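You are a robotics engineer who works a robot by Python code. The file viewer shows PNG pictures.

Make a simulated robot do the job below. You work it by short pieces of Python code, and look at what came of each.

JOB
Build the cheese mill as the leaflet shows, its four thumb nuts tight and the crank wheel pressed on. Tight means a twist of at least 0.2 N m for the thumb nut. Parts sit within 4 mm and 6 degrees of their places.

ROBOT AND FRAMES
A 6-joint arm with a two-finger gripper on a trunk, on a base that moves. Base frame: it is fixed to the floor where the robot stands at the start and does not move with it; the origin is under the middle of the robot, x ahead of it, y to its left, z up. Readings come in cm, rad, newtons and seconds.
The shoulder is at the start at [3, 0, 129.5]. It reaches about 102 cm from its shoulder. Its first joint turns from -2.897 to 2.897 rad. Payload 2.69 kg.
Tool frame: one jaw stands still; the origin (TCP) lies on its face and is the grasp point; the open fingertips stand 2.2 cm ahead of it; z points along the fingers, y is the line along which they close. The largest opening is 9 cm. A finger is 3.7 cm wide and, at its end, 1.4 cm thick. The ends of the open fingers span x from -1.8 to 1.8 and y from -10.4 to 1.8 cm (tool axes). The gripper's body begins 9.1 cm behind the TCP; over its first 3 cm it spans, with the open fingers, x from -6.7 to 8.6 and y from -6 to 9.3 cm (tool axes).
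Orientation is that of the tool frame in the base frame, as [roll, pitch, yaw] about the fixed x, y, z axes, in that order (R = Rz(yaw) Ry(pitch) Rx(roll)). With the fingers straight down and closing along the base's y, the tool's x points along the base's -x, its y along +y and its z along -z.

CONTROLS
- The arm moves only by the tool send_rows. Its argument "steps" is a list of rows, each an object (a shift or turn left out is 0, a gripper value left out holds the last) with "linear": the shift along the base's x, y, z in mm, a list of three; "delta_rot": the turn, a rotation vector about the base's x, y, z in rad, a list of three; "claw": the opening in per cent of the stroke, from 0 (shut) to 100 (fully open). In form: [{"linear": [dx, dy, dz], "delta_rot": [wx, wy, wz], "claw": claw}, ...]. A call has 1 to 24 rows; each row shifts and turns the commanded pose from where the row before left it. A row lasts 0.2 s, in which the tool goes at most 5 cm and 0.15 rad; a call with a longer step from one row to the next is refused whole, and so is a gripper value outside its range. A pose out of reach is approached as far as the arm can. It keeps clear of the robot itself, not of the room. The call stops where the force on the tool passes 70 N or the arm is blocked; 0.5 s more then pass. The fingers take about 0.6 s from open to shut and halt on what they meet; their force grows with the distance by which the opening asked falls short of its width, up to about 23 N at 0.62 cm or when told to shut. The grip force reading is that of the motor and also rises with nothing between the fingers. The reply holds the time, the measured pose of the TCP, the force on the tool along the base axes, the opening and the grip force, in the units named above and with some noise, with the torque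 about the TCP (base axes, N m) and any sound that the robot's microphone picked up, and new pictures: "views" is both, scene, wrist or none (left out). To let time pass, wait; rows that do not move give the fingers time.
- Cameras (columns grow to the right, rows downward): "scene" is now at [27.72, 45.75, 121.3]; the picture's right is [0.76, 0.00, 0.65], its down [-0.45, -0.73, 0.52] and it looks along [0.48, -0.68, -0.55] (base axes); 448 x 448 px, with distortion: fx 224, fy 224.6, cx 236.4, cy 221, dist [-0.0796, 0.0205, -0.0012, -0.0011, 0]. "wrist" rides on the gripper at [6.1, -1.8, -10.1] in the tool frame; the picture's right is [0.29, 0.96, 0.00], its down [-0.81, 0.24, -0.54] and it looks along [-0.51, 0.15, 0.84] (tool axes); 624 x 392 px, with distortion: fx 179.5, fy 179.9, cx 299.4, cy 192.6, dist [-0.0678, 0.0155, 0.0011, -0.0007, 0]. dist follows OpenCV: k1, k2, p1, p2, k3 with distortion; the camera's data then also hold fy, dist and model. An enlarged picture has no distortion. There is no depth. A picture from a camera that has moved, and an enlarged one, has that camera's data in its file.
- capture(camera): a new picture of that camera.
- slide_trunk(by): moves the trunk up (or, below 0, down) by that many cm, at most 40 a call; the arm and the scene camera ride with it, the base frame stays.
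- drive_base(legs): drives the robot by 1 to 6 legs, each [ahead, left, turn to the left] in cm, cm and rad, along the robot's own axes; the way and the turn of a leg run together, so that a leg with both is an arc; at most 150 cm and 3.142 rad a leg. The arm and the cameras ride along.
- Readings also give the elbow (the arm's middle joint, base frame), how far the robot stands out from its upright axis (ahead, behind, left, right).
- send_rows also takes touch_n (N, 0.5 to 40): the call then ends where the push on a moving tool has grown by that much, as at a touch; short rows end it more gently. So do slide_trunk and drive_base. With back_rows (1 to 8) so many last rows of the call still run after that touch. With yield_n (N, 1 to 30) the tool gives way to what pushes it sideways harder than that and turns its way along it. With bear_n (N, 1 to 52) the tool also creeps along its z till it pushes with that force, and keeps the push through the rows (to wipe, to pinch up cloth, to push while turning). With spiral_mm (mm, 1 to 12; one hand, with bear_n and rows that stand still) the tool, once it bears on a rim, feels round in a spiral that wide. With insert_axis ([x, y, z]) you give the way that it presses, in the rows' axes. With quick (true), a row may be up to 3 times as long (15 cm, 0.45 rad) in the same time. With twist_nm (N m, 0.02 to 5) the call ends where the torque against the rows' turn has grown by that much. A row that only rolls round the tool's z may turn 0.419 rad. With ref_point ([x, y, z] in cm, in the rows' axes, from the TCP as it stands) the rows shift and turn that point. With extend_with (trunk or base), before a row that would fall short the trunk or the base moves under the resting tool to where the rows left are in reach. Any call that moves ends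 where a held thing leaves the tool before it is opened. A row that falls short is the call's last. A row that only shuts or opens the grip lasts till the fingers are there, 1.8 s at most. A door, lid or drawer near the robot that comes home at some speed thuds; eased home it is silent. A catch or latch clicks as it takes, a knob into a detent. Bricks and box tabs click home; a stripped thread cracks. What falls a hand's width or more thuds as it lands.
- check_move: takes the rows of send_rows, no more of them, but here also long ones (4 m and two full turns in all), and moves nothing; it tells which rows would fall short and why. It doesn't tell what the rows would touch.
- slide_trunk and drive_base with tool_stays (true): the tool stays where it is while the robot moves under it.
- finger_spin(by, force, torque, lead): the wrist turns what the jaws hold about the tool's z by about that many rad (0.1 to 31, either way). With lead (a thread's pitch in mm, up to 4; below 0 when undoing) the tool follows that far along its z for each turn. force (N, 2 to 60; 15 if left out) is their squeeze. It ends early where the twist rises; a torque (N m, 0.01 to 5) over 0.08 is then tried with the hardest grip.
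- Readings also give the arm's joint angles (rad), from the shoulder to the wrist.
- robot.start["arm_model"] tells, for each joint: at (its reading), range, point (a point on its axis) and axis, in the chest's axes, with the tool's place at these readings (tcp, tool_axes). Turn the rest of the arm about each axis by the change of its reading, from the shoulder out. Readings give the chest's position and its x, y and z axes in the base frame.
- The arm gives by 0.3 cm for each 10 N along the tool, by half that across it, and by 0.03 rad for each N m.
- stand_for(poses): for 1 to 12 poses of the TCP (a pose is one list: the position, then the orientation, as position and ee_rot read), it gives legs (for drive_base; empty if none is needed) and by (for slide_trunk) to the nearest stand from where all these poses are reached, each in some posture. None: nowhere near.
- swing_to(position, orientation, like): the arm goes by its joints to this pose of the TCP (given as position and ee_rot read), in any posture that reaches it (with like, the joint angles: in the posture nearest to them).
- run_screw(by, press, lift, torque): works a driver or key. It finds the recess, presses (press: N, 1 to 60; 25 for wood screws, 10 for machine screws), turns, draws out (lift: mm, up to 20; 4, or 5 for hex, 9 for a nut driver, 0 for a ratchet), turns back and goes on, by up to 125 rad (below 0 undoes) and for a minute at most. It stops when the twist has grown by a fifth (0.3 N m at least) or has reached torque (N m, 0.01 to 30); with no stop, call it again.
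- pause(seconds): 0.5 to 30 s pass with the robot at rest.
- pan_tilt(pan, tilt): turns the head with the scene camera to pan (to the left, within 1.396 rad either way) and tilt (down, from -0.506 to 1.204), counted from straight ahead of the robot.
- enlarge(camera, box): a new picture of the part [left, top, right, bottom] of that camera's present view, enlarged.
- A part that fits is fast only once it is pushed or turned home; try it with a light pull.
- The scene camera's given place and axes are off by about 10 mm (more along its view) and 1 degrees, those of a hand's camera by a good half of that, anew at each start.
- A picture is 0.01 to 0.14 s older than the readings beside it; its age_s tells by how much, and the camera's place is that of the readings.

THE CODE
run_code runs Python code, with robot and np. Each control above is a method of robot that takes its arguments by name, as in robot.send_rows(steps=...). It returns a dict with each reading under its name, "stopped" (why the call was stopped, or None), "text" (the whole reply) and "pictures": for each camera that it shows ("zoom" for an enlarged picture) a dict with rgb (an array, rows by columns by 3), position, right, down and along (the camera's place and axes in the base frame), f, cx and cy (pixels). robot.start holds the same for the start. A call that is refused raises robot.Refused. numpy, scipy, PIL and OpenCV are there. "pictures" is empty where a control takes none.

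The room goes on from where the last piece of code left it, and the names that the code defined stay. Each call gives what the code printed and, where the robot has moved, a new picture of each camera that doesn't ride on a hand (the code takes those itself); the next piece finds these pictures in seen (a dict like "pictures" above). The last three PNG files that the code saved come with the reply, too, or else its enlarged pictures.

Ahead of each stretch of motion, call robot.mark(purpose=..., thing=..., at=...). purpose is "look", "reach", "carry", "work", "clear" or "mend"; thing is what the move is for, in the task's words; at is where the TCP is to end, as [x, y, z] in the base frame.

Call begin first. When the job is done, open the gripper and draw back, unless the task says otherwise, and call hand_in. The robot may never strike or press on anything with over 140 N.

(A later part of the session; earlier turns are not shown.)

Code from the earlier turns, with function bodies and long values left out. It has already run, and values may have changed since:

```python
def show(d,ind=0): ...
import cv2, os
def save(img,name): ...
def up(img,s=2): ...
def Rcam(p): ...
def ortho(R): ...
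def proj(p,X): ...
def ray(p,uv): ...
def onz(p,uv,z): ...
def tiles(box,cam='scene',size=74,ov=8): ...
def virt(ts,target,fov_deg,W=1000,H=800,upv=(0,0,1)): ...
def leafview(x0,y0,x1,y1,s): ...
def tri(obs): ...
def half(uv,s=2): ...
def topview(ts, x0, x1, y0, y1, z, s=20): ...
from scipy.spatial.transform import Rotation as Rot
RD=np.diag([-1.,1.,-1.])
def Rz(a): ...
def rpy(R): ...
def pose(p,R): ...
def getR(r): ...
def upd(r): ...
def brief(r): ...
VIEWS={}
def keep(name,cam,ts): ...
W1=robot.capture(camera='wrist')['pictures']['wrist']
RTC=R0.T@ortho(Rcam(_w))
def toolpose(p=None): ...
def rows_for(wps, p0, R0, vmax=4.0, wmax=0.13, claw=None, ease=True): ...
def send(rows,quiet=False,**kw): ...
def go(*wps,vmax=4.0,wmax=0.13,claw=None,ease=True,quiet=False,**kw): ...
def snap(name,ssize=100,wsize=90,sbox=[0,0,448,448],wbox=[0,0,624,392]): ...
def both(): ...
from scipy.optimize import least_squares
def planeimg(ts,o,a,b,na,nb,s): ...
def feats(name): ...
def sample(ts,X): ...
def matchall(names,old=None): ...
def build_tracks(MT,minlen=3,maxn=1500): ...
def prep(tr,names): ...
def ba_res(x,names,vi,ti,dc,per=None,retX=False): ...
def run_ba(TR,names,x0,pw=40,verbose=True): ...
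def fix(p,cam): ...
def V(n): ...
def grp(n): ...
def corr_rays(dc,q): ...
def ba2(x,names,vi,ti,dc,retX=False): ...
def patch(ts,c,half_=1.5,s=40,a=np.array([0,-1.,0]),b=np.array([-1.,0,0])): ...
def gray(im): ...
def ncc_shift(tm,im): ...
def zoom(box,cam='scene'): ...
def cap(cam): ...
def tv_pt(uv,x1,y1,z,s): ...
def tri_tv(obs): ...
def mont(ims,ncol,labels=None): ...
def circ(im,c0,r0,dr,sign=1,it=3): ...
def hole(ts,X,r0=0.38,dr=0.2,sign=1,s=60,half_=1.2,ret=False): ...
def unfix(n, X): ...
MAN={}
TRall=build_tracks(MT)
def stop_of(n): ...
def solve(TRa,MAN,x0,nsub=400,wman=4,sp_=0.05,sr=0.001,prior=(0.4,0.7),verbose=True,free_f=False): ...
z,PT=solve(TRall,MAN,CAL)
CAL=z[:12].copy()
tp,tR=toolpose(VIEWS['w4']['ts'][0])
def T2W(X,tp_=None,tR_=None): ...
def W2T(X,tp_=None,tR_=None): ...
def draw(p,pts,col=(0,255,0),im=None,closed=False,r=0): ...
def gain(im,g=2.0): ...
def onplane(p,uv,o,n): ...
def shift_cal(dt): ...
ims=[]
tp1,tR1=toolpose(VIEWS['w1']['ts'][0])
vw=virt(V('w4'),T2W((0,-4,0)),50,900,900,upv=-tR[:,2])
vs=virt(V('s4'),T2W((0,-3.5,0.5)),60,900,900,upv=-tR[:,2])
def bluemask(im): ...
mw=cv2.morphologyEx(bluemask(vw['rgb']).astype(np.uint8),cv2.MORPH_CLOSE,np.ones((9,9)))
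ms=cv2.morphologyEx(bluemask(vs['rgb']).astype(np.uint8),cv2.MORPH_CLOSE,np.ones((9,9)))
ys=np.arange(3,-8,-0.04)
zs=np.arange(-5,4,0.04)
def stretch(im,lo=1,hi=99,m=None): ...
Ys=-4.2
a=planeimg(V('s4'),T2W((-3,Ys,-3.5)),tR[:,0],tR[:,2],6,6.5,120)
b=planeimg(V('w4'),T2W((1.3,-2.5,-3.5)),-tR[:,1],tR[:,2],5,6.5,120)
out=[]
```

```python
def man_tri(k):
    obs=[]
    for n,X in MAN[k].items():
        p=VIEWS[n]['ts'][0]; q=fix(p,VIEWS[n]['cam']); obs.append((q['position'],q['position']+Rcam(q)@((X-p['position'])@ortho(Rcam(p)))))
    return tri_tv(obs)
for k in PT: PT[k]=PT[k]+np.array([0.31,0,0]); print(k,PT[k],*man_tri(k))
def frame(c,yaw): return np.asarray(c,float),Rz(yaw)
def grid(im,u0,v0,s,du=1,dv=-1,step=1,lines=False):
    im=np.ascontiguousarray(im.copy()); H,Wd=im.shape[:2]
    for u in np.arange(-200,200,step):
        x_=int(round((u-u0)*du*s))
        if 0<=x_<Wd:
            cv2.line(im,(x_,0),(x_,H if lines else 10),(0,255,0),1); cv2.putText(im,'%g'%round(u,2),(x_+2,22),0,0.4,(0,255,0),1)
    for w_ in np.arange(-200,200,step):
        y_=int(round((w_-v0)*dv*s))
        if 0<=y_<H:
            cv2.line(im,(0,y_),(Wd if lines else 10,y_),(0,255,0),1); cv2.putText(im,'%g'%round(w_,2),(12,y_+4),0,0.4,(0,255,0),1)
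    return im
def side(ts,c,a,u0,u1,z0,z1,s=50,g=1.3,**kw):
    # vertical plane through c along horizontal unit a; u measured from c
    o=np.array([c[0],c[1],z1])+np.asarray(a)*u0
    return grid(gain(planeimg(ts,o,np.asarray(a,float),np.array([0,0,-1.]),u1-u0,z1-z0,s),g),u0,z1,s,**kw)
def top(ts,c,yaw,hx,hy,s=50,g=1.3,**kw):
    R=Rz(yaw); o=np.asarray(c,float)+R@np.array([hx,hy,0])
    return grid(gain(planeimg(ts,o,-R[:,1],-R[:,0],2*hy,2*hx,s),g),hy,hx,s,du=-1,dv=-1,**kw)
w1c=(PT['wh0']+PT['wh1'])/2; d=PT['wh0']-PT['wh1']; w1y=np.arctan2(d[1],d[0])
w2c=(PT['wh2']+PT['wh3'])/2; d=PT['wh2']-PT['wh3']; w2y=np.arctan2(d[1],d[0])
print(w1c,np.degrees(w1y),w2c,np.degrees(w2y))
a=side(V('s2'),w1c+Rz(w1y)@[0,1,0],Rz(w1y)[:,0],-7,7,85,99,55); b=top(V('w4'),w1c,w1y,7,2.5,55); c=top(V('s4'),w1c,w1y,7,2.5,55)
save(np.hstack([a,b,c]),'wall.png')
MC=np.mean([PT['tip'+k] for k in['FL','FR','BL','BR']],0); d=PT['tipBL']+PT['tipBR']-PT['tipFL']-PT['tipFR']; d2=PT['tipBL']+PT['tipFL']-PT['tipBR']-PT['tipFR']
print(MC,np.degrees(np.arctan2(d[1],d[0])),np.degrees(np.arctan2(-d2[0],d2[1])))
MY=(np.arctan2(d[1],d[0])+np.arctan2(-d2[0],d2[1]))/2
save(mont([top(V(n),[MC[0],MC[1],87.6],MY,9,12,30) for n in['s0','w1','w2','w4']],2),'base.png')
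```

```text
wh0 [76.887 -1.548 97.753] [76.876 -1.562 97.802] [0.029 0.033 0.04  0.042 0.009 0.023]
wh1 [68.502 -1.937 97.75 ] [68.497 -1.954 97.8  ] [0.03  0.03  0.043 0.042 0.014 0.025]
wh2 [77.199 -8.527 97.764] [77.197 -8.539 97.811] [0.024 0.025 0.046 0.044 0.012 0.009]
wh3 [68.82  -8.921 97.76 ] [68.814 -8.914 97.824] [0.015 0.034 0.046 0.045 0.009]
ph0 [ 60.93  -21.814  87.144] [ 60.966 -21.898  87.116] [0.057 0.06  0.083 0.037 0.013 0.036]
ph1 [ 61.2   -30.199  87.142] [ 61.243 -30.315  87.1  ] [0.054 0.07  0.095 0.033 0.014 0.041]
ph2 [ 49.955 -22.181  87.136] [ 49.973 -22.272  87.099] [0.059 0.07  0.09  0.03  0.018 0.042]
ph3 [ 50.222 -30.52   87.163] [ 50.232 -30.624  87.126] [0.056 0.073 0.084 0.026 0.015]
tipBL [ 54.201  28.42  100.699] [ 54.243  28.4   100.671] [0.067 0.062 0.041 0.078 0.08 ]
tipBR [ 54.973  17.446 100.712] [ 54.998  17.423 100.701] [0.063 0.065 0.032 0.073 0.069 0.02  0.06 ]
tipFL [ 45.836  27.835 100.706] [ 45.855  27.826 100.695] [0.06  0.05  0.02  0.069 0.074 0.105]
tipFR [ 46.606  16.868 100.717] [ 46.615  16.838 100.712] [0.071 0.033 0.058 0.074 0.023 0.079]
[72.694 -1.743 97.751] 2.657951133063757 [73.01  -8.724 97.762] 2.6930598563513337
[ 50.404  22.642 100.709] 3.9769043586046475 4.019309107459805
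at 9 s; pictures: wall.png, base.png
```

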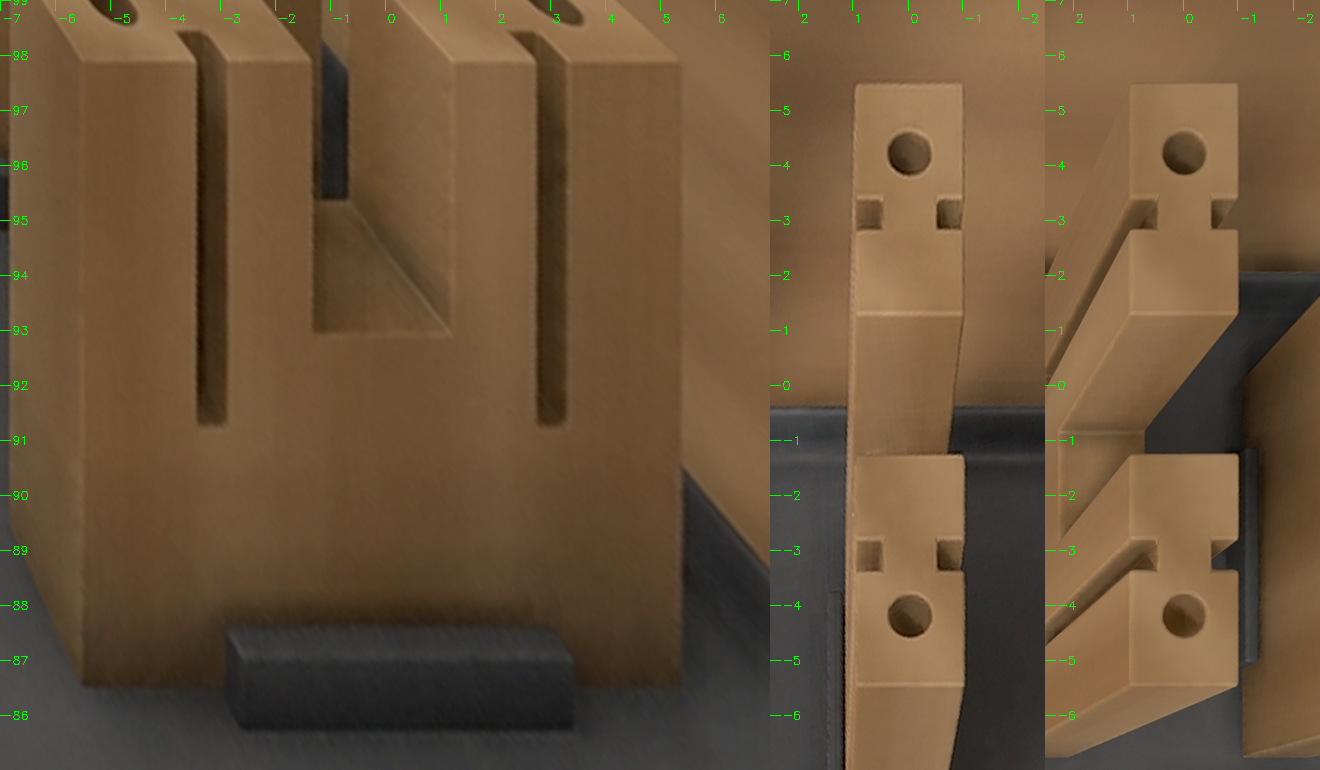

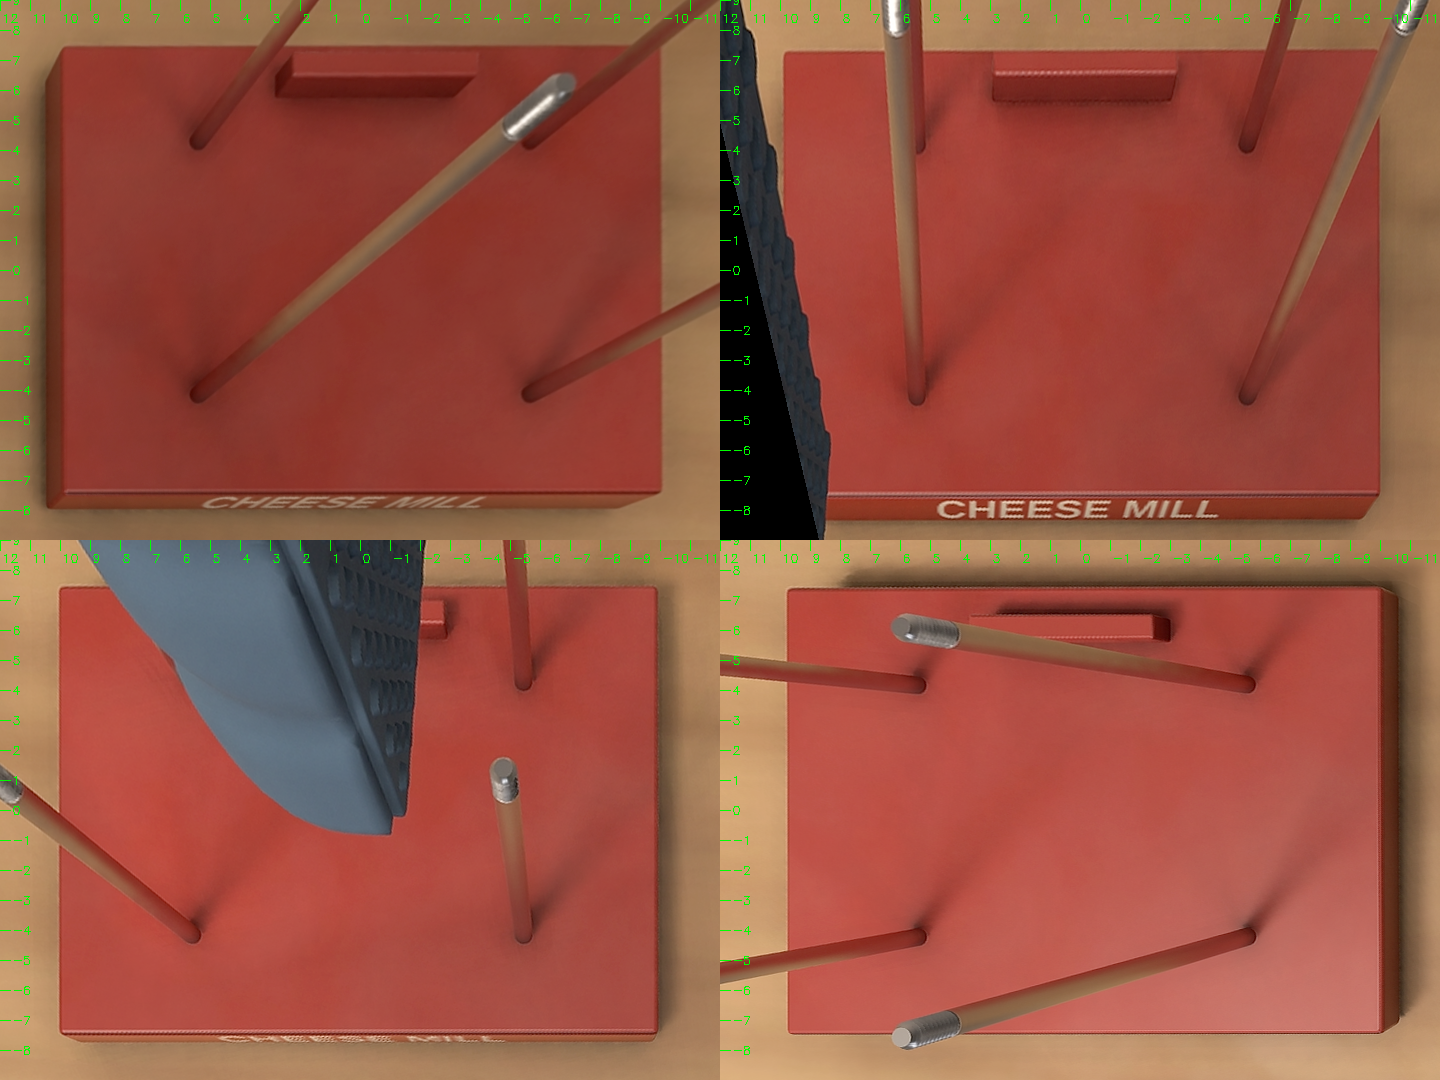

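```python
def RY(yaw): return Rz(yaw)@RD
def now():
    return [fix(p,'scene') for p in tiles([0,0,448,448],size=100)],[fix(p,'wrist') for p in tiles([130,0,420,392],'wrist',size=80)]
def snap(name,ssize=100,wsize=80,sbox=[0,0,448,448],wbox=[0,0,624,392]):
    keep('s'+name,'scene',tiles(sbox,size=ssize)); keep('w'+name,'wrist',tiles(wbox,'wrist',size=wsize)); return V('s'+name),V('w'+name)
ZT=86.4; ZB=87.65
g1=w1c+Rz(w1y)@[0,1.3,0]
r=go(((g1[0]-3,g1[1],105),RY(w1y)),((g1[0],g1[1],101.5),RY(w1y)),claw=36,vmax=3.5)
print(g1)
Ts,Tw=snap('5'); both()
save(np.hstack([top(Tw,w1c,w1y,7,3.5,55),top(Ts,w1c,w1y,7,3.5,55)]),'wall.png')
```

```text
t 10.4 p [72.77, -0.44, 101.71] rv [-0.003  0.004  0.041] F [-0.5, -0.2, -0.7] T [-0.04, 0.0, 0.01] w 3.29 gf 0.1 stop None
   >> joints allow a turn about the tool's z of: [2.793, -3.142]
   tool [ 72.711  -0.418 101.601] rv [-0.003  0.004  0.037]
[72.634 -0.444 97.751]
at 10 s; pictures: scene, both.png, wall.png
```

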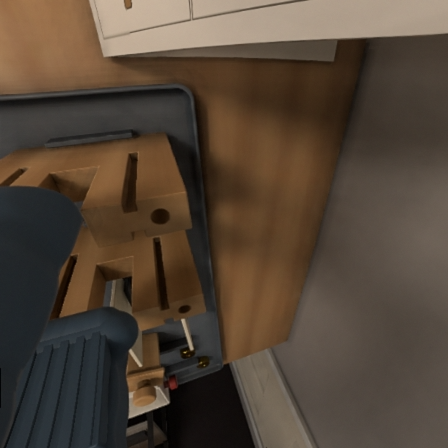

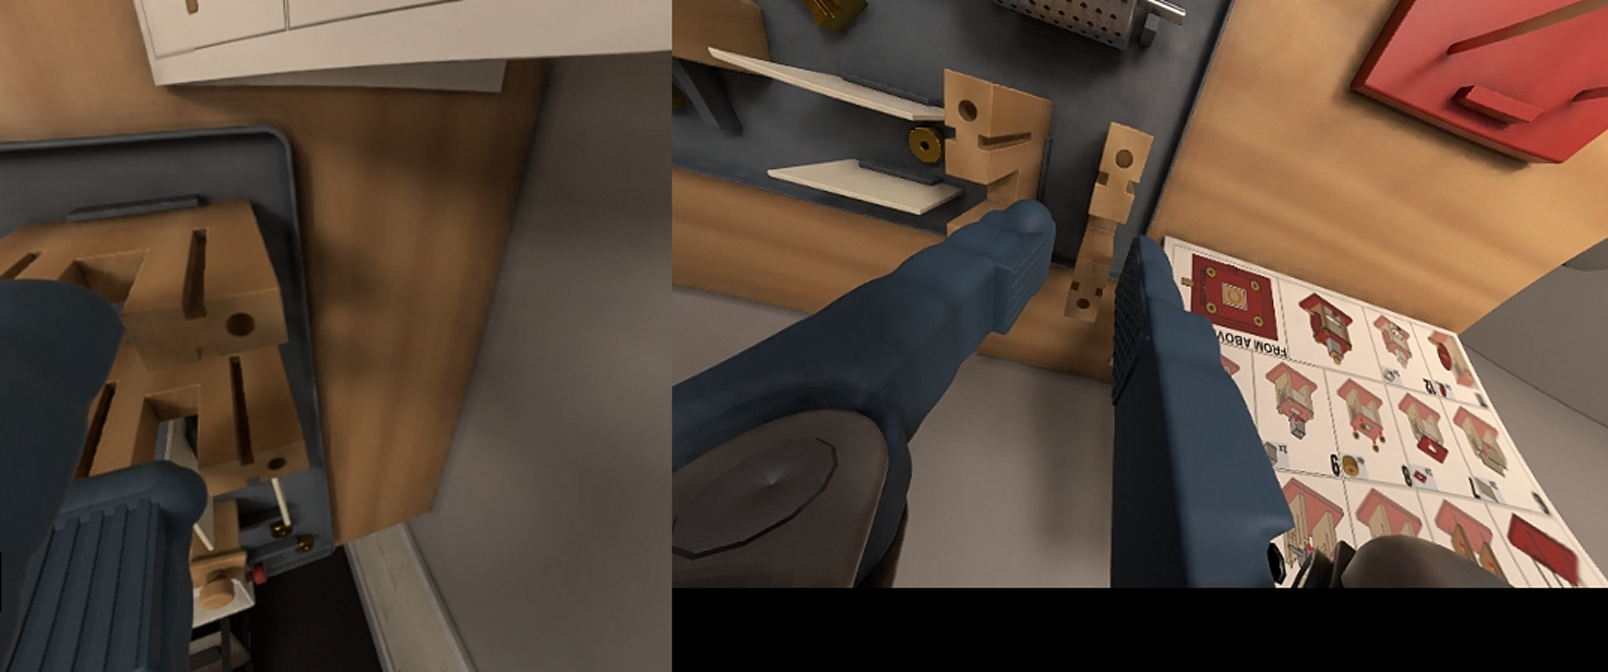

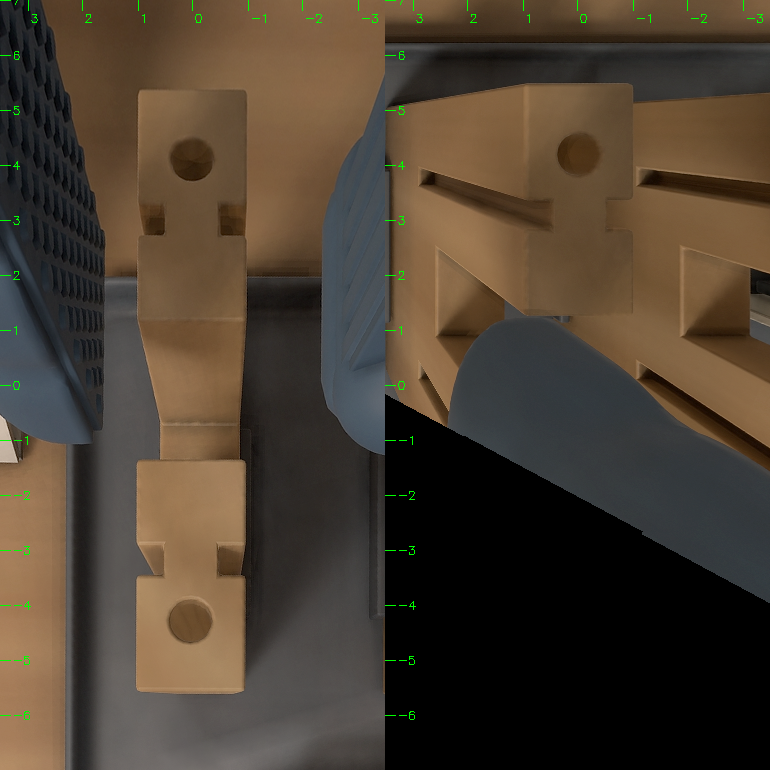

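```python
def addhole(n,k,X=None,r0=0.39,dr=0.2,**kw):
    Xn,r_,im=hole(V(n),PT[k] if X is None else X,r0,dr,ret=True,**kw); MAN.setdefault(k,{})[n]=unfix(n,Xn); return im
ims=[addhole('w5','wh0'),addhole('w5','wh1'),addhole('w5','wh3'),addhole('s5','wh0'),addhole('s5','wh2')]
save(mont(ims,5),'h.png')
WT0=CAL[:3].copy()
def solve(TRa,MAN,x0,nsub=300,wman=4,sp_=0.04,sr=0.0012,prior=(0.03,1.0),verbose=True,free_f=False,tie=True):
    rng=np.random.default_rng(0); names=list(VIEWS)
    vi,ti,dc=prep(TRa,names); e=ba_res(x0,names,vi,ti,dc); en=np.linalg.norm(e,axis=1); bad=np.zeros(len(TRa),bool); bad[ti[en>6]]=True
    good=[T for T,b in zip(TRa,bad) if not b]; good.sort(key=lambda T:-len(T)+rng.random()*4); good=good[:nsub]
    mk=[k for k in MAN if len(MAN[k])>1]
    TRs=[list(MAN[k].items()) for k in mk]+good; vi,ti,dc=prep(TRs,names); wt=np.where(ti<len(mk),wman,0.7)[:,None]
    used=sorted(set(stop_of(names[j]) for j in set(vi))); si=np.array([used.index(stop_of(n)) if stop_of(n) in used else -1 for n in names])
    isw=np.array([VIEWS[n]['cam']=='wrist' for n in names])[vi]
    # the first head pose (s0..s2) gets its own small extra offset
    early=np.array([n in('s0','s1','s2') for n in names])
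    def res(z,retX=False):
        per=np.vstack([z[18:].reshape(-1,6),np.zeros((1,6))])[si]+early[:,None]*z[12:18]
        return ba_res(z[:12],names,vi,ti,dc,per,retX)
    def f(z):
        e=res(z); en=np.linalg.norm(e,axis=1,keepdims=True); e=e/np.sqrt(np.sqrt(1+en**2))*wt; per=z[18:].reshape(-1,6)
        return np.r_[e.ravel(),(z[:3]-WT0)/prior[0],z[6:9]/prior[1],z[12:15]/0.5,z[15:18]/0.005,per[:,:3].ravel()/sp_,per[:,3:].ravel()/sr]
    s=least_squares(f,np.r_[x0,np.zeros(6+6*len(used))],x_scale=[1,1,1,.02,.02,.02]*3+[.1,.1,.1,.002,.002,.002]*len(used),max_nfev=25); z=s.x
    e,X=res(z,True); en=np.linalg.norm(e,axis=1)
    print('W',z[:3],np.degrees(z[3:6]),'S',z[6:9],np.degrees(z[9:12]),'early',z[12:15],z[15:18]*1000,'med',np.median(en[ti>=len(mk)]).round(2),'man',np.median(en[ti<len(mk)]).round(2),en[ti<len(mk)].max().round(2))
    if verbose:
        for u,pp in zip(used,z[18:].reshape(-1,6)): print(' stop',u,pp[:3],pp[3:]*1000)
    return z,{k:X[i] for i,k in enumerate(mk)}
z,PT2=solve(TRall,MAN,CAL)
for k in PT2: print(k,PT2[k],PT2[k]-PT[k])
```

```text
W [-0.192 -0.069  0.706] [-0.445  0.328 -0.255] S [ 0.367 -0.677  2.278] [ 0.643 -0.499  0.308] early [ 0.072  0.014 -0.063] [ 0.216  1.73  -1.991] med 0.36 man 0.37 1.82
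 stop 0 [ 0.029 -0.004  0.008] [-0.327  0.529  0.184]
 stop 1 [-0.037 -0.017  0.034] [ 0.958 -0.065  1.012]
 stop 2 [-0.007  0.035 -0.076] [-1.458  0.173 -0.227]
 stop 4 [ 0.004 -0.005  0.032] [ 1.683  2.731 -0.192]
 stop 5 [ 0.011 -0.009  0.002] [-0.665 -3.314 -0.61 ]
wh0 [76.922 -1.534 97.784] [0.035 0.014 0.031]
wh1 [68.497 -1.879 97.806] [-0.004  0.059  0.056]
wh2 [77.223 -8.511 97.781] [0.024 0.016 0.017]
wh3 [68.789 -8.837 97.81 ] [-0.031  0.084  0.05 ]
ph0 [ 60.957 -21.748  87.084] [ 0.027  0.066 -0.061]
ph1 [ 61.218 -30.144  87.052] [ 0.018  0.055 -0.09 ]
ph2 [ 49.98  -22.106  87.038] [ 0.025  0.075 -0.099]
ph3 [ 50.237 -30.439  87.044] [ 0.015  0.081 -0.119]
tipBL [ 54.257  28.461 100.778] [0.056 0.041 0.079]
tipBR [ 55.006  17.487 100.766] [0.032 0.041 0.054]
tipFL [ 45.895  27.885 100.762] [0.059 0.051 0.056]
tipFR [ 46.643  16.922 100.752] [0.037 0.054 0.035]
at 10 s; pictures: h.png
```

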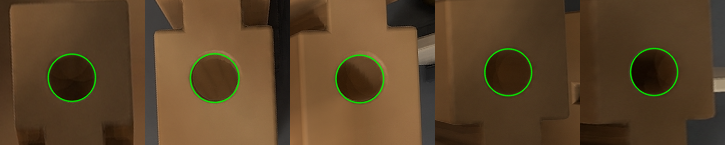

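```python
CAL=z[:12].copy(); PT=dict(PT2)
w1c=(PT['wh0']+PT['wh1'])/2; d=PT['wh0']-PT['wh1']; w1y=np.arctan2(d[1],d[0])
a=w1c+Rz(w1y)@[0,1.28,0]; b=w1c+Rz(w1y)@[0,1.08,0]
r=go(((a[0],a[1],94.2),RY(w1y)),((b[0],b[1],93.25),RY(w1y)),vmax=1.6)
print(b)
def wrist_now(box=[150,0,420,392],size=90): return [fix(p,'wrist') for p in tiles(box,'wrist',size=size)]
def scene_now(box=[0,0,448,448],size=120): return [fix(p,'scene') for p in tiles(box,size=size)]
Tw=wrist_now(); both()
save(top(Tw,w1c,w1y,7,3.5,55),'wall.png')
```

```text
t 12.1 p [72.76, -0.5, 93.26] rv [-0.003  0.001  0.04 ] F [0.2, 0.4, -1.0] T [0.02, 0.01, 0.01] w 3.29 gf 0.1 stop None
   >> joints allow a turn about the tool's z of: [2.793, -3.142]
   tool [72.741 -0.451 93.224] rv [ 0.001 -0.     0.038]
[72.666 -0.627 97.795]
at 12 s; pictures: scene, both.png, wall.png
```

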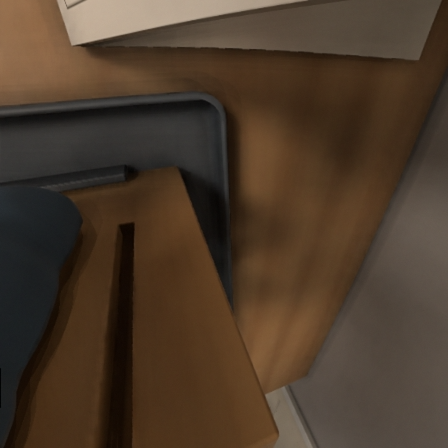

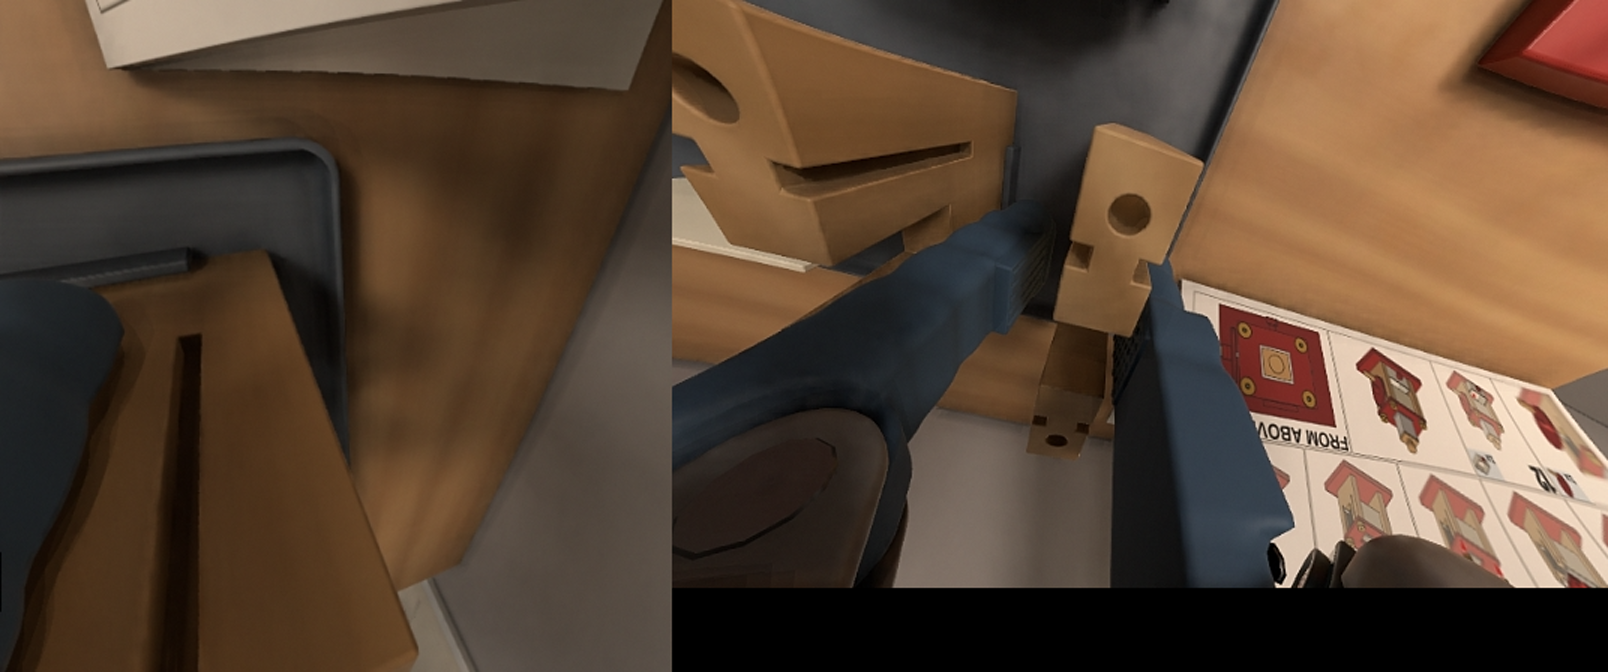

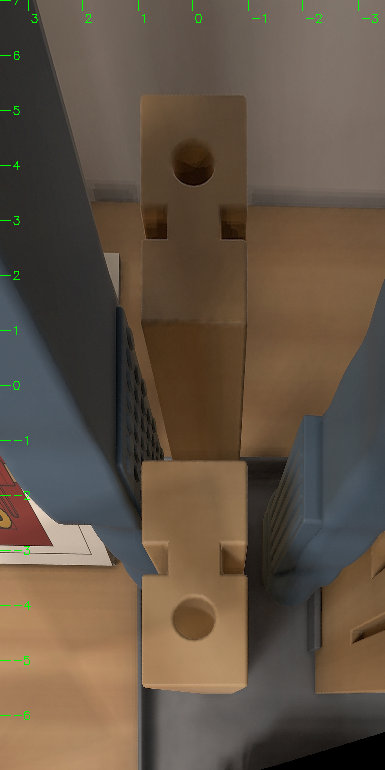

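```python
def row(d=(0,0,0),w=(0,0,0),claw=None):
    r={'linear':[float(x)*10 for x in d],'delta_rot':[float(x) for x in w]}
    if claw is not None: r['claw']=float(claw)
    return r
def tool():
    p,R=toolpose(); print('   tool',p,'rv',Rot.from_matrix(R@RD.T).as_rotvec()); return p,R
r=send([row((0,-0.2,0),(0,0,0.008)),row(claw=22),row(claw=0),row()]); tp,tR=tool()
Tw=wrist_now(); both()
save(top(Tw,w1c,w1y,7,3.5,55),'wall.png')
```

```text
t 13.4 p [72.76, -0.61, 93.27] rv [-0.006 -0.002  0.051] F [0.0, -1.3, -0.4] T [-0.08, 0.0, -0.05] w 1.94 gf 22.5 stop None
   >> mean force: [0.02, -0.2, -0.22]
   >> joints allow a turn about the tool's z of: [2.793, -3.142]
   tool [72.752 -0.715 93.15 ] rv [-0.007 -0.005  0.053]
at 13 s; pictures: scene, both.png, wall.png
```

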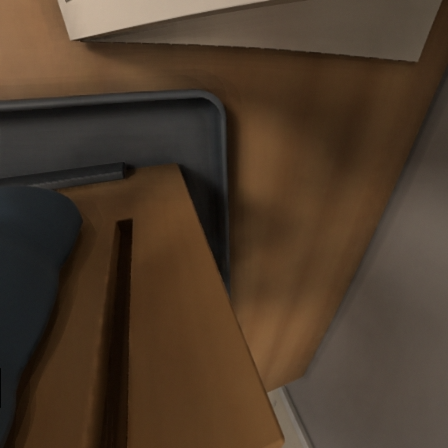

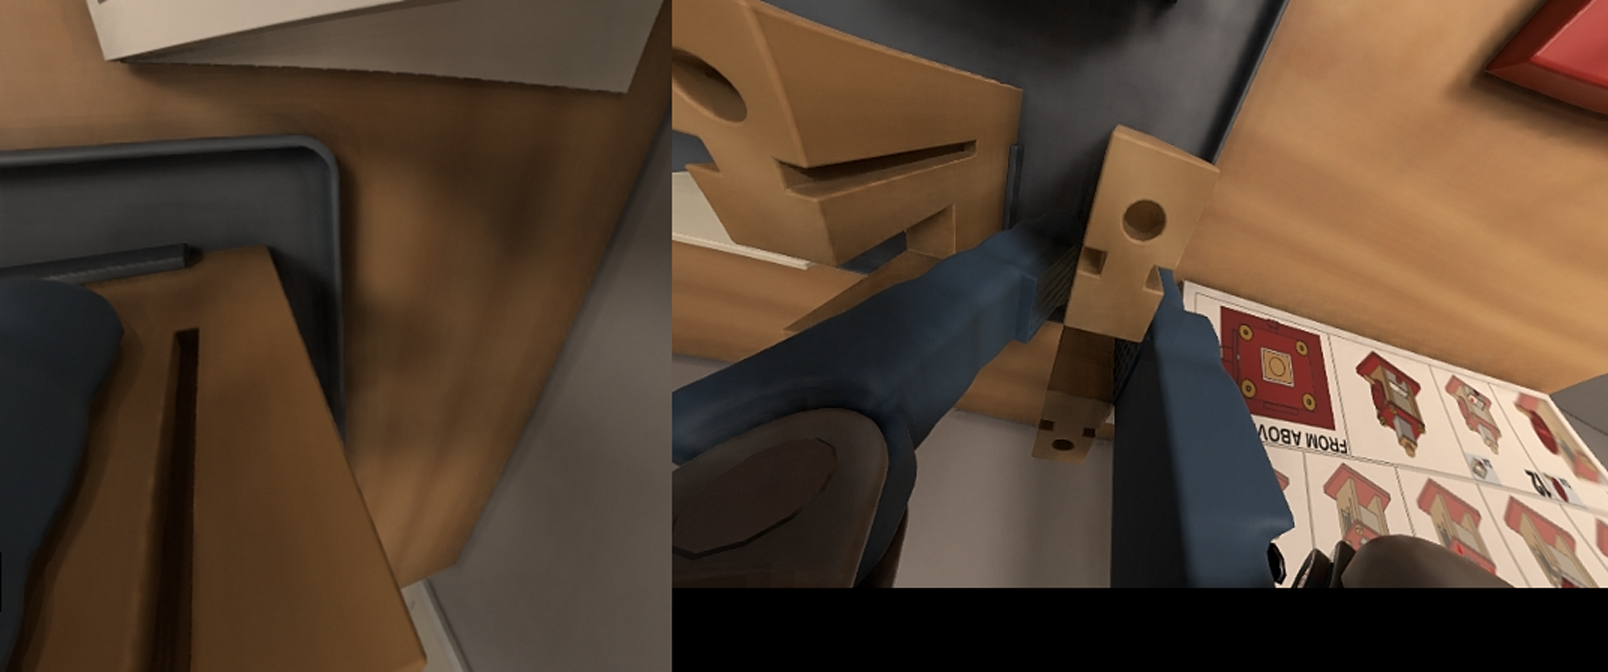

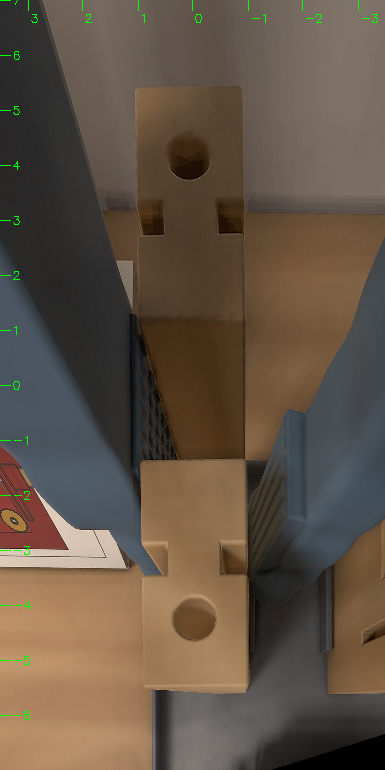

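```python
def mill():
    global MC,MY,RM
    MC=np.mean([PT['tip'+k] for k in['FL','FR','BL','BR']],0); d=PT['tipBL']+PT['tipBR']-PT['tipFL']-PT['tipFR']; d2=PT['tipBL']+PT['tipFL']-PT['tipBR']-PT['tipFR']
    MY=(np.arctan2(d[1],d[0])+np.arctan2(-d2[0],d2[1]))/2; RM=Rz(MY)
mill(); print(MC,np.degrees(MY))
def M(x,y,z): return np.array([MC[0],MC[1],0])+RM@np.array([x,y,z],float)
def toM(X): return (np.asarray(X)-np.array([MC[0],MC[1],0]))@RM
h0,_=hole(Tw,PT['wh0'],0.39,0.2); h1,_=hole(Tw,PT['wh1'],0.39,0.2)
print('in hand',W2T(h0),W2T(h1))
tgt=M(0,6.5,109.0)
robot.mark(purpose='carry',thing='first side wall',at=M(0,6.5,94.4).tolist())
r=go((tp+[0,0,3.0],None),((70.5,-0.7,102),None),((62,6,110),RY(MY)),(M(1,4,110),RY(MY)),(tgt,RY(MY)),vmax=3.2)
print(tgt,MY)
Ts,Tw=snap('6'); both(); tp,tR=toolpose()
```

```text
[ 50.45   22.689 100.764] 3.9035956914618906
in hand [-4.082 -0.997 -4.606] [ 4.329 -0.994 -4.672]
t 17.3 p [49.85, 29.18, 109.09] rv [0.004 0.009 0.07 ] F [-0.8, -0.2, -1.5] T [0.06, -0.02, -0.04] w 1.94 gf 22.7 stop None
   >> joints allow a turn about the tool's z of: [2.269, -3.665]
   tool [ 49.79   29.083 108.96 ] rv [0.005 0.008 0.067]
[ 50.008  29.174 109.   ] 0.06813059748267469
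at 17 s; pictures: scene, both.png
```

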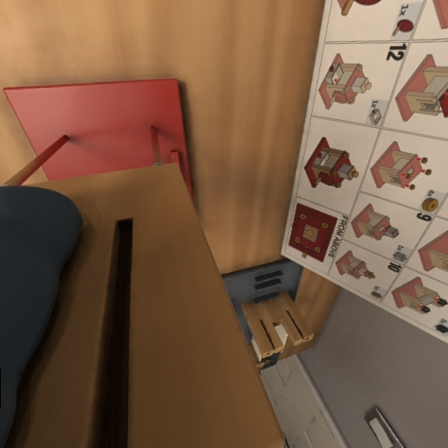

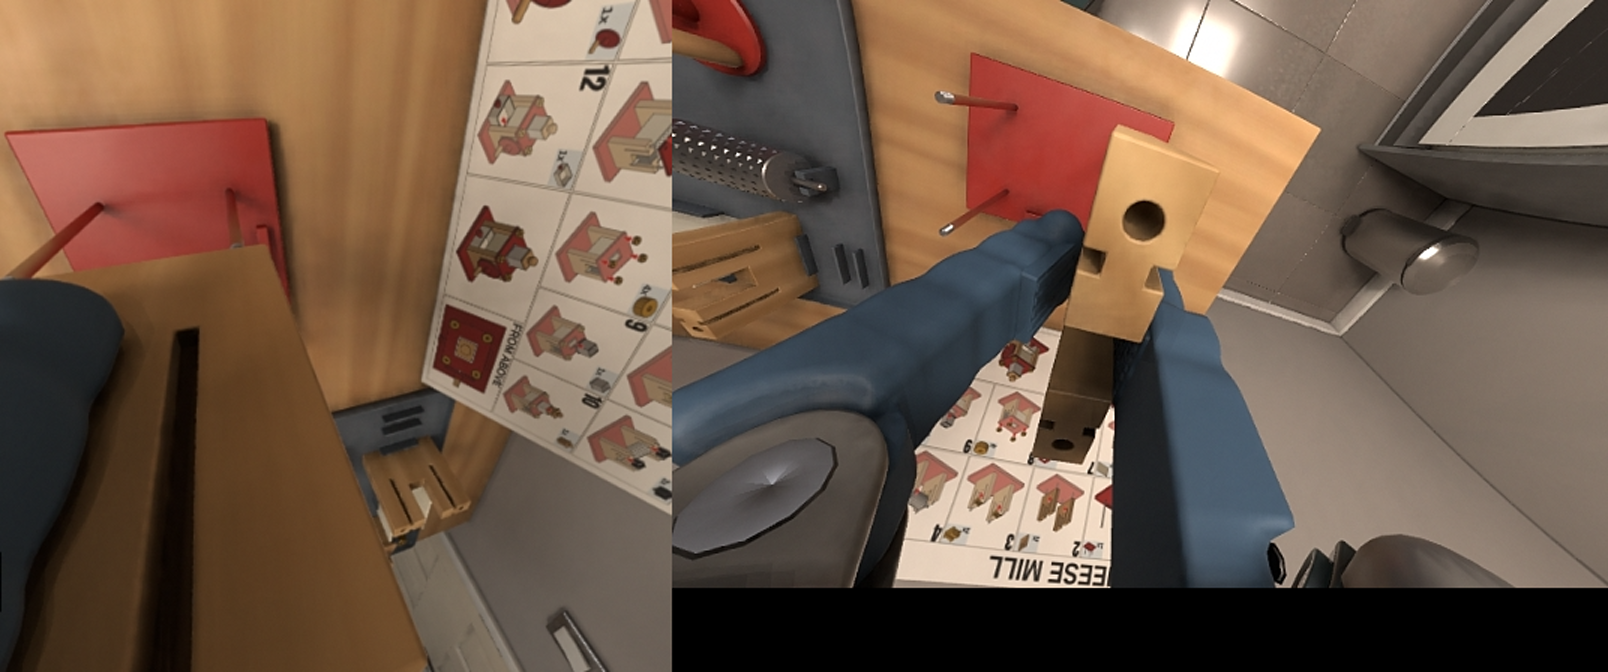

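```python
def toolplane(ts,y,x0,x1,z0,z1,s=60,g=1.3,**kw):
    return grid(gain(planeimg(ts,T2W((x0,y,z0)),tR[:,0],tR[:,2],x1-x0,z1-z0,s),g),x0,z0,s,du=1,dv=1,**kw)
a=toolplane(Ts,0,-7,3,-5,9,60)
b=side(Ts,M(0,5.5,0),RM[:,0],-7,7,87,101,60)
for xx in(-4.2,4.2):
    for e_ in(-0.3,0.3): cv2.line(b,(int((xx+e_+7)*60),0),(int((xx+e_+7)*60),840),(0,255,255),1)
save(np.hstack([a,b]),'a.png')
def tipcheck(ts,keys):
    ims=[]
    for k in keys:
        im=gain(patch(ts,PT['tip'+k],0.8,140),1.3); cv2.circle(im,(112,112),27,(0,255,0),1); ims.append(im)
    return np.hstack(ims)
save(tipcheck(Tw,['FR','BR']),'t.png')
save(top(Tw,M(0,0,ZB),MY,9,12,45,lines=False),'b.png')
```

```text
at 17 s; pictures: a.png, t.png, b.png
```

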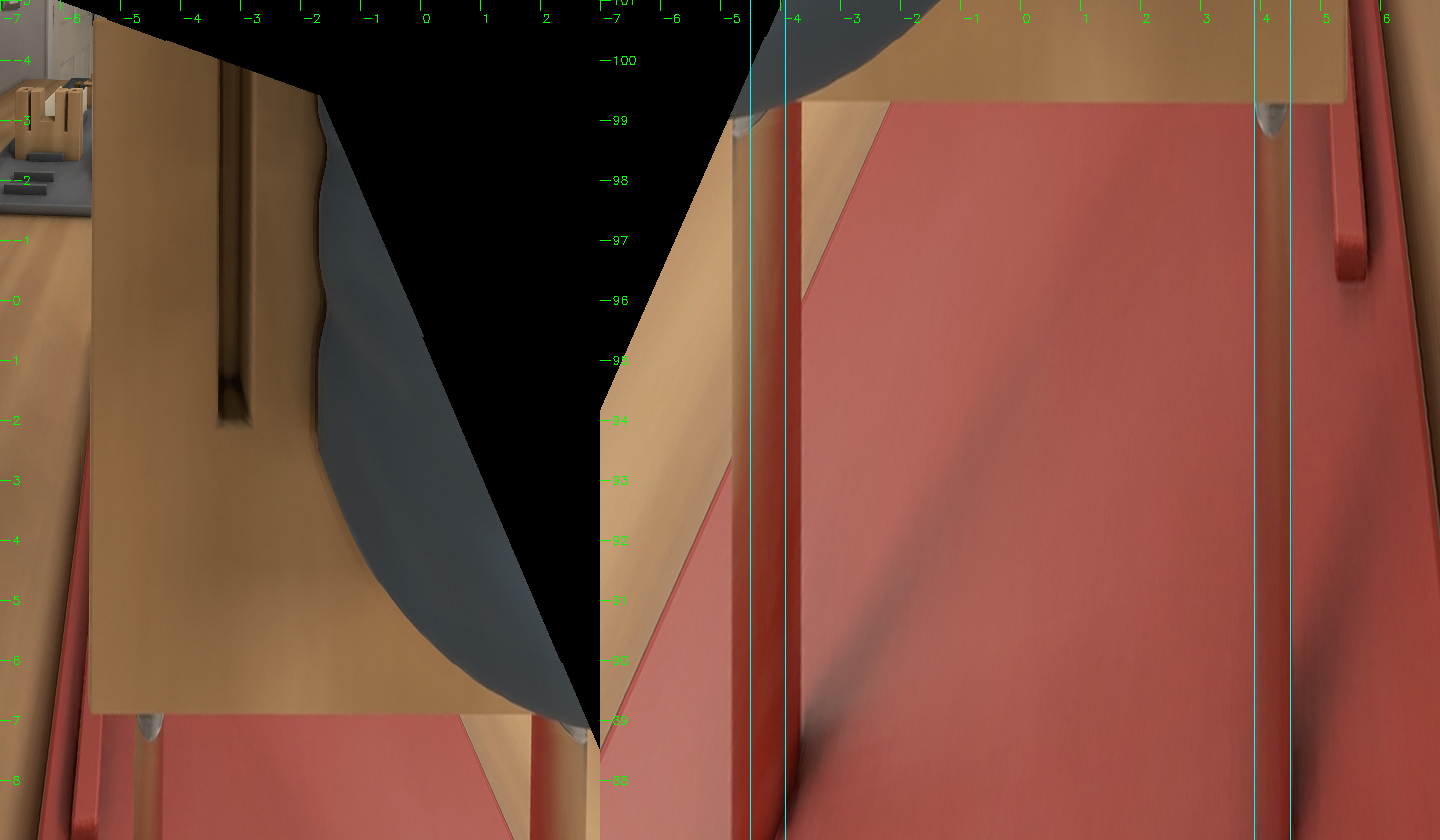

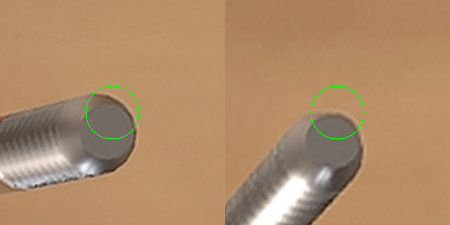

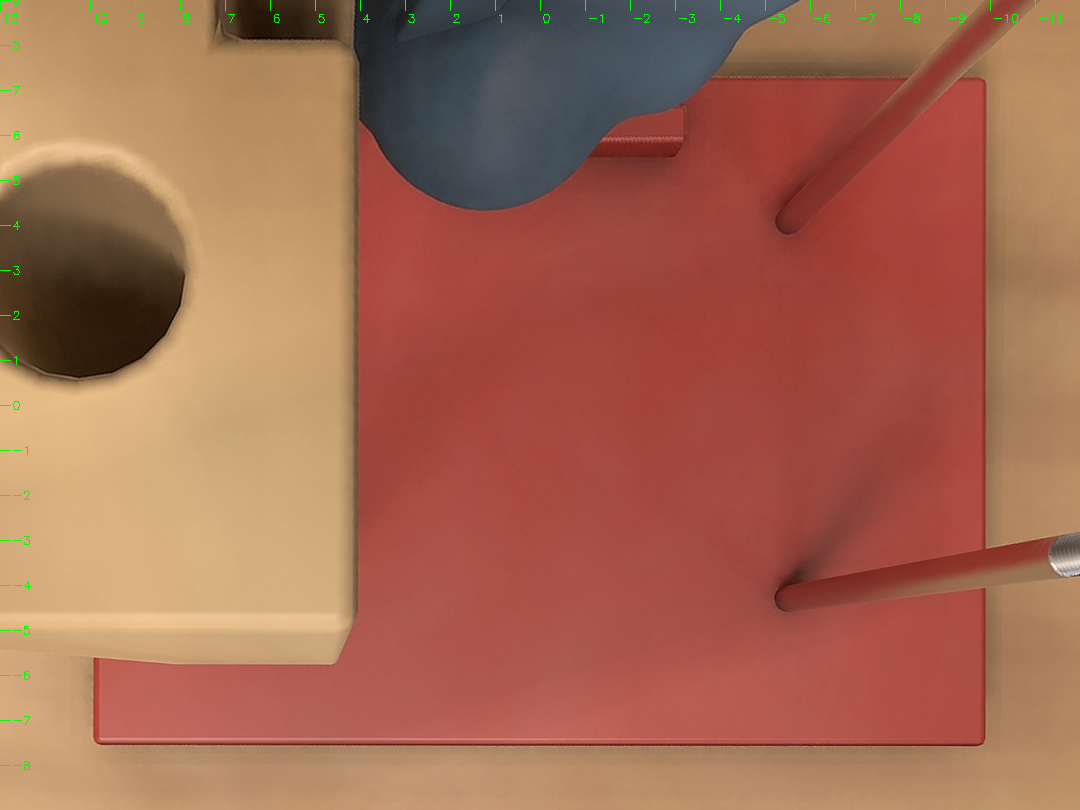

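```python
HB=np.array([[-4.19,-0.995,6.87],[4.21,-0.995,6.87]])   # bottom holes of the held wall, tool frame
def wall_err(keys):
    global tp,tR
    tp,tR=toolpose()
    H=T2W(HB); T=np.array([PT['tip'+k] for k in keys]); print('hole-tip (mill axes)',(H-T)@RM,'rv',Rot.from_matrix(tR@RY(MY).T).as_rotvec()); return H-T
e_=wall_err(['BL','FL'])
r=send([row((0.22,0.08,-0.45),(-0.004,-0.007,0.001)),row((0,0,-0.35))]); e_=wall_err(['BL','FL'])
```

```text
hole-tip (mill axes) [[-0.282 -0.038  1.273]
 [-0.299 -0.025  1.358]] rv [ 0.005  0.008 -0.001]
t 18.2 p [50.17, 29.25, 108.32] rv [0.003 0.003 0.071] F [0.1, -0.3, -1.3] T [0.01, 0.02, -0.01] w 1.94 gf 22.7 stop None
   >> joints allow a turn about the tool's z of: [2.094, -3.665]
hole-tip (mill axes) [[0.172 0.093 0.7  ]
 [0.154 0.08  0.697]] rv [ 0.005 -0.002  0.002]
at 18 s; pictures: scene
```

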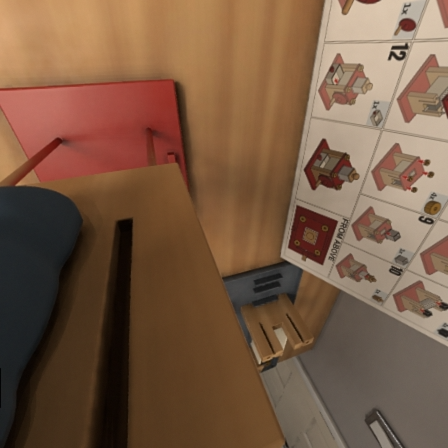

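```python
LOG=[]
r=send([row((-0.14,-0.09,-0.4))]); e_=wall_err(['BL','FL']); print(r['joint angles'])
Ts=scene_now([0,60,260,260],size=100)
b=side(Ts,M(0,5.5,0),RM[:,0],-7,7,93,101,80)
for xx in(-4.2,4.2):
    for e2 in(-0.3,0.3): cv2.line(b,(int((xx+e2+7)*80),0),(int((xx+e2+7)*80),840),(0,255,255),1)
save(b,'a.png')
```

```text
t 18.8 p [50.08, 29.1, 107.89] rv [0.003 0.003 0.071] F [-0.2, -0.2, -0.6] T [0.03, 0.0, -0.05] w 1.93 gf 23.2 stop None
   >> joints allow a turn about the tool's z of: [2.094, -3.665]
hole-tip (mill axes) [[0.144 0.019 0.218]
 [0.126 0.018 0.217]] rv [ 0.005 -0.002  0.001]
[-0.834, 0.754, 0.0, 1.628, 0.005, 0.754, 0.761]
at 19 s; pictures: scene, a.png
```

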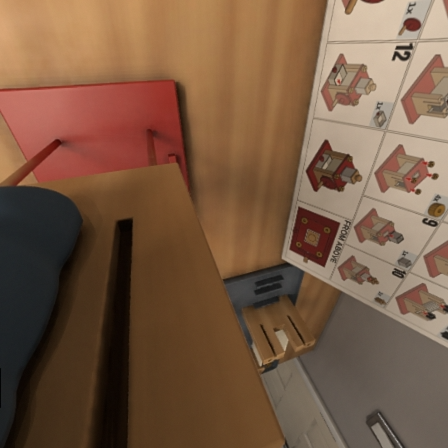

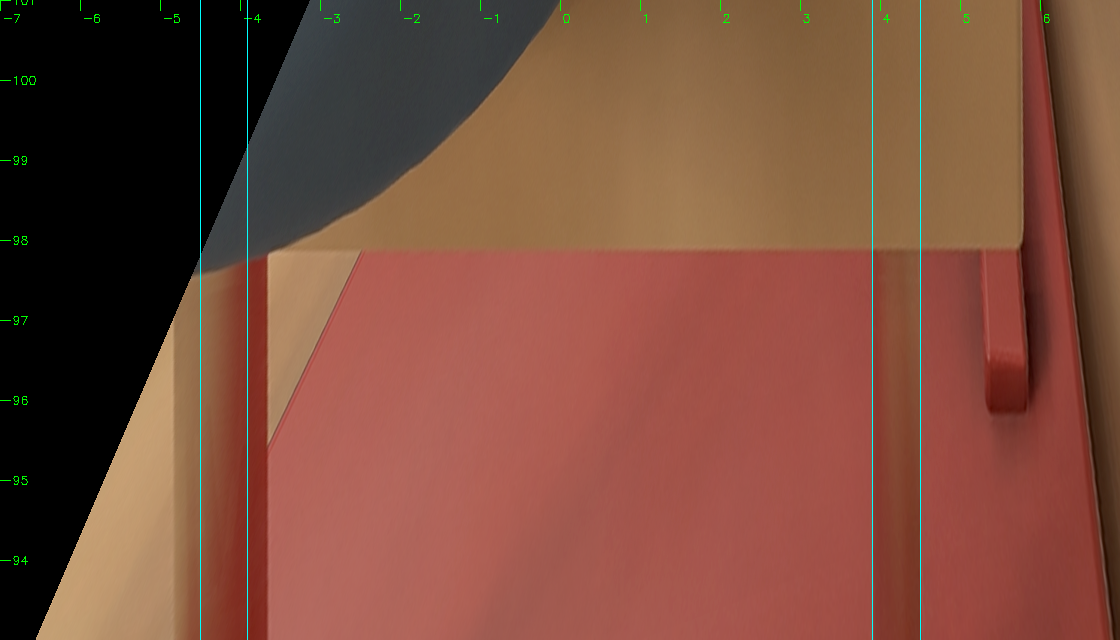

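```python
r=send([row((-0.07,0,-0.3))]+[row((0,0,-0.45))]*4,touch_n=6); e_=wall_err(['BL','FL'])
```

```text
t 20.3 p [50.0, 29.01, 105.88] rv [0.003 0.003 0.071] F [-0.3, 0.0, -1.9] T [-0.01, 0.02, -0.03] w 1.93 gf 23.6 stop None
   >> joints allow a turn about the tool's z of: [2.094, -3.665]
hole-tip (mill axes) [[-0.087 -0.055 -1.933]
 [-0.104 -0.049 -1.926]] rv [ 0.005 -0.001 -0.   ]
at 20 s; pictures: scene
```

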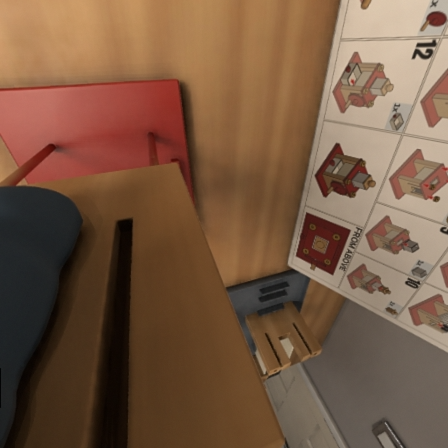

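```python
r=send([row((0.06,0.03,-1.0),(-0.002,0,0))]+[row((0,0,-1.0))]*9+[row((0,0,-0.4))]*4,touch_n=7); e_=wall_err(['BL','FL']); tool(); both()
```

```text
t 25.8 p [50.1, 29.22, 94.66] rv [-0.004 -0.006  0.07 ] F [-0.2, 1.1, -0.7] T [0.01, -0.06, 0.0] w 1.93 gf 23.1 stop stopped in row 14: the force on the tool changed by as much as was asked; the commanded pose now lies on the row's line, as far along as the tool got
   >> joints allow a turn about the tool's z of: [2.094, -3.665]
   >> stopped in row 14: the force on the tool changed by as much as was asked; the commanded pose now lies on the row's line, as far along as the tool got
hole-tip (mill axes) [[  0.272   0.073 -13.063]
 [  0.254   0.064 -13.101]] rv [-0.003 -0.007  0.002]
   tool [50.228 29.272 94.554] rv [-0.003 -0.007  0.07 ]
at 26 s; pictures: scene, both.png
```

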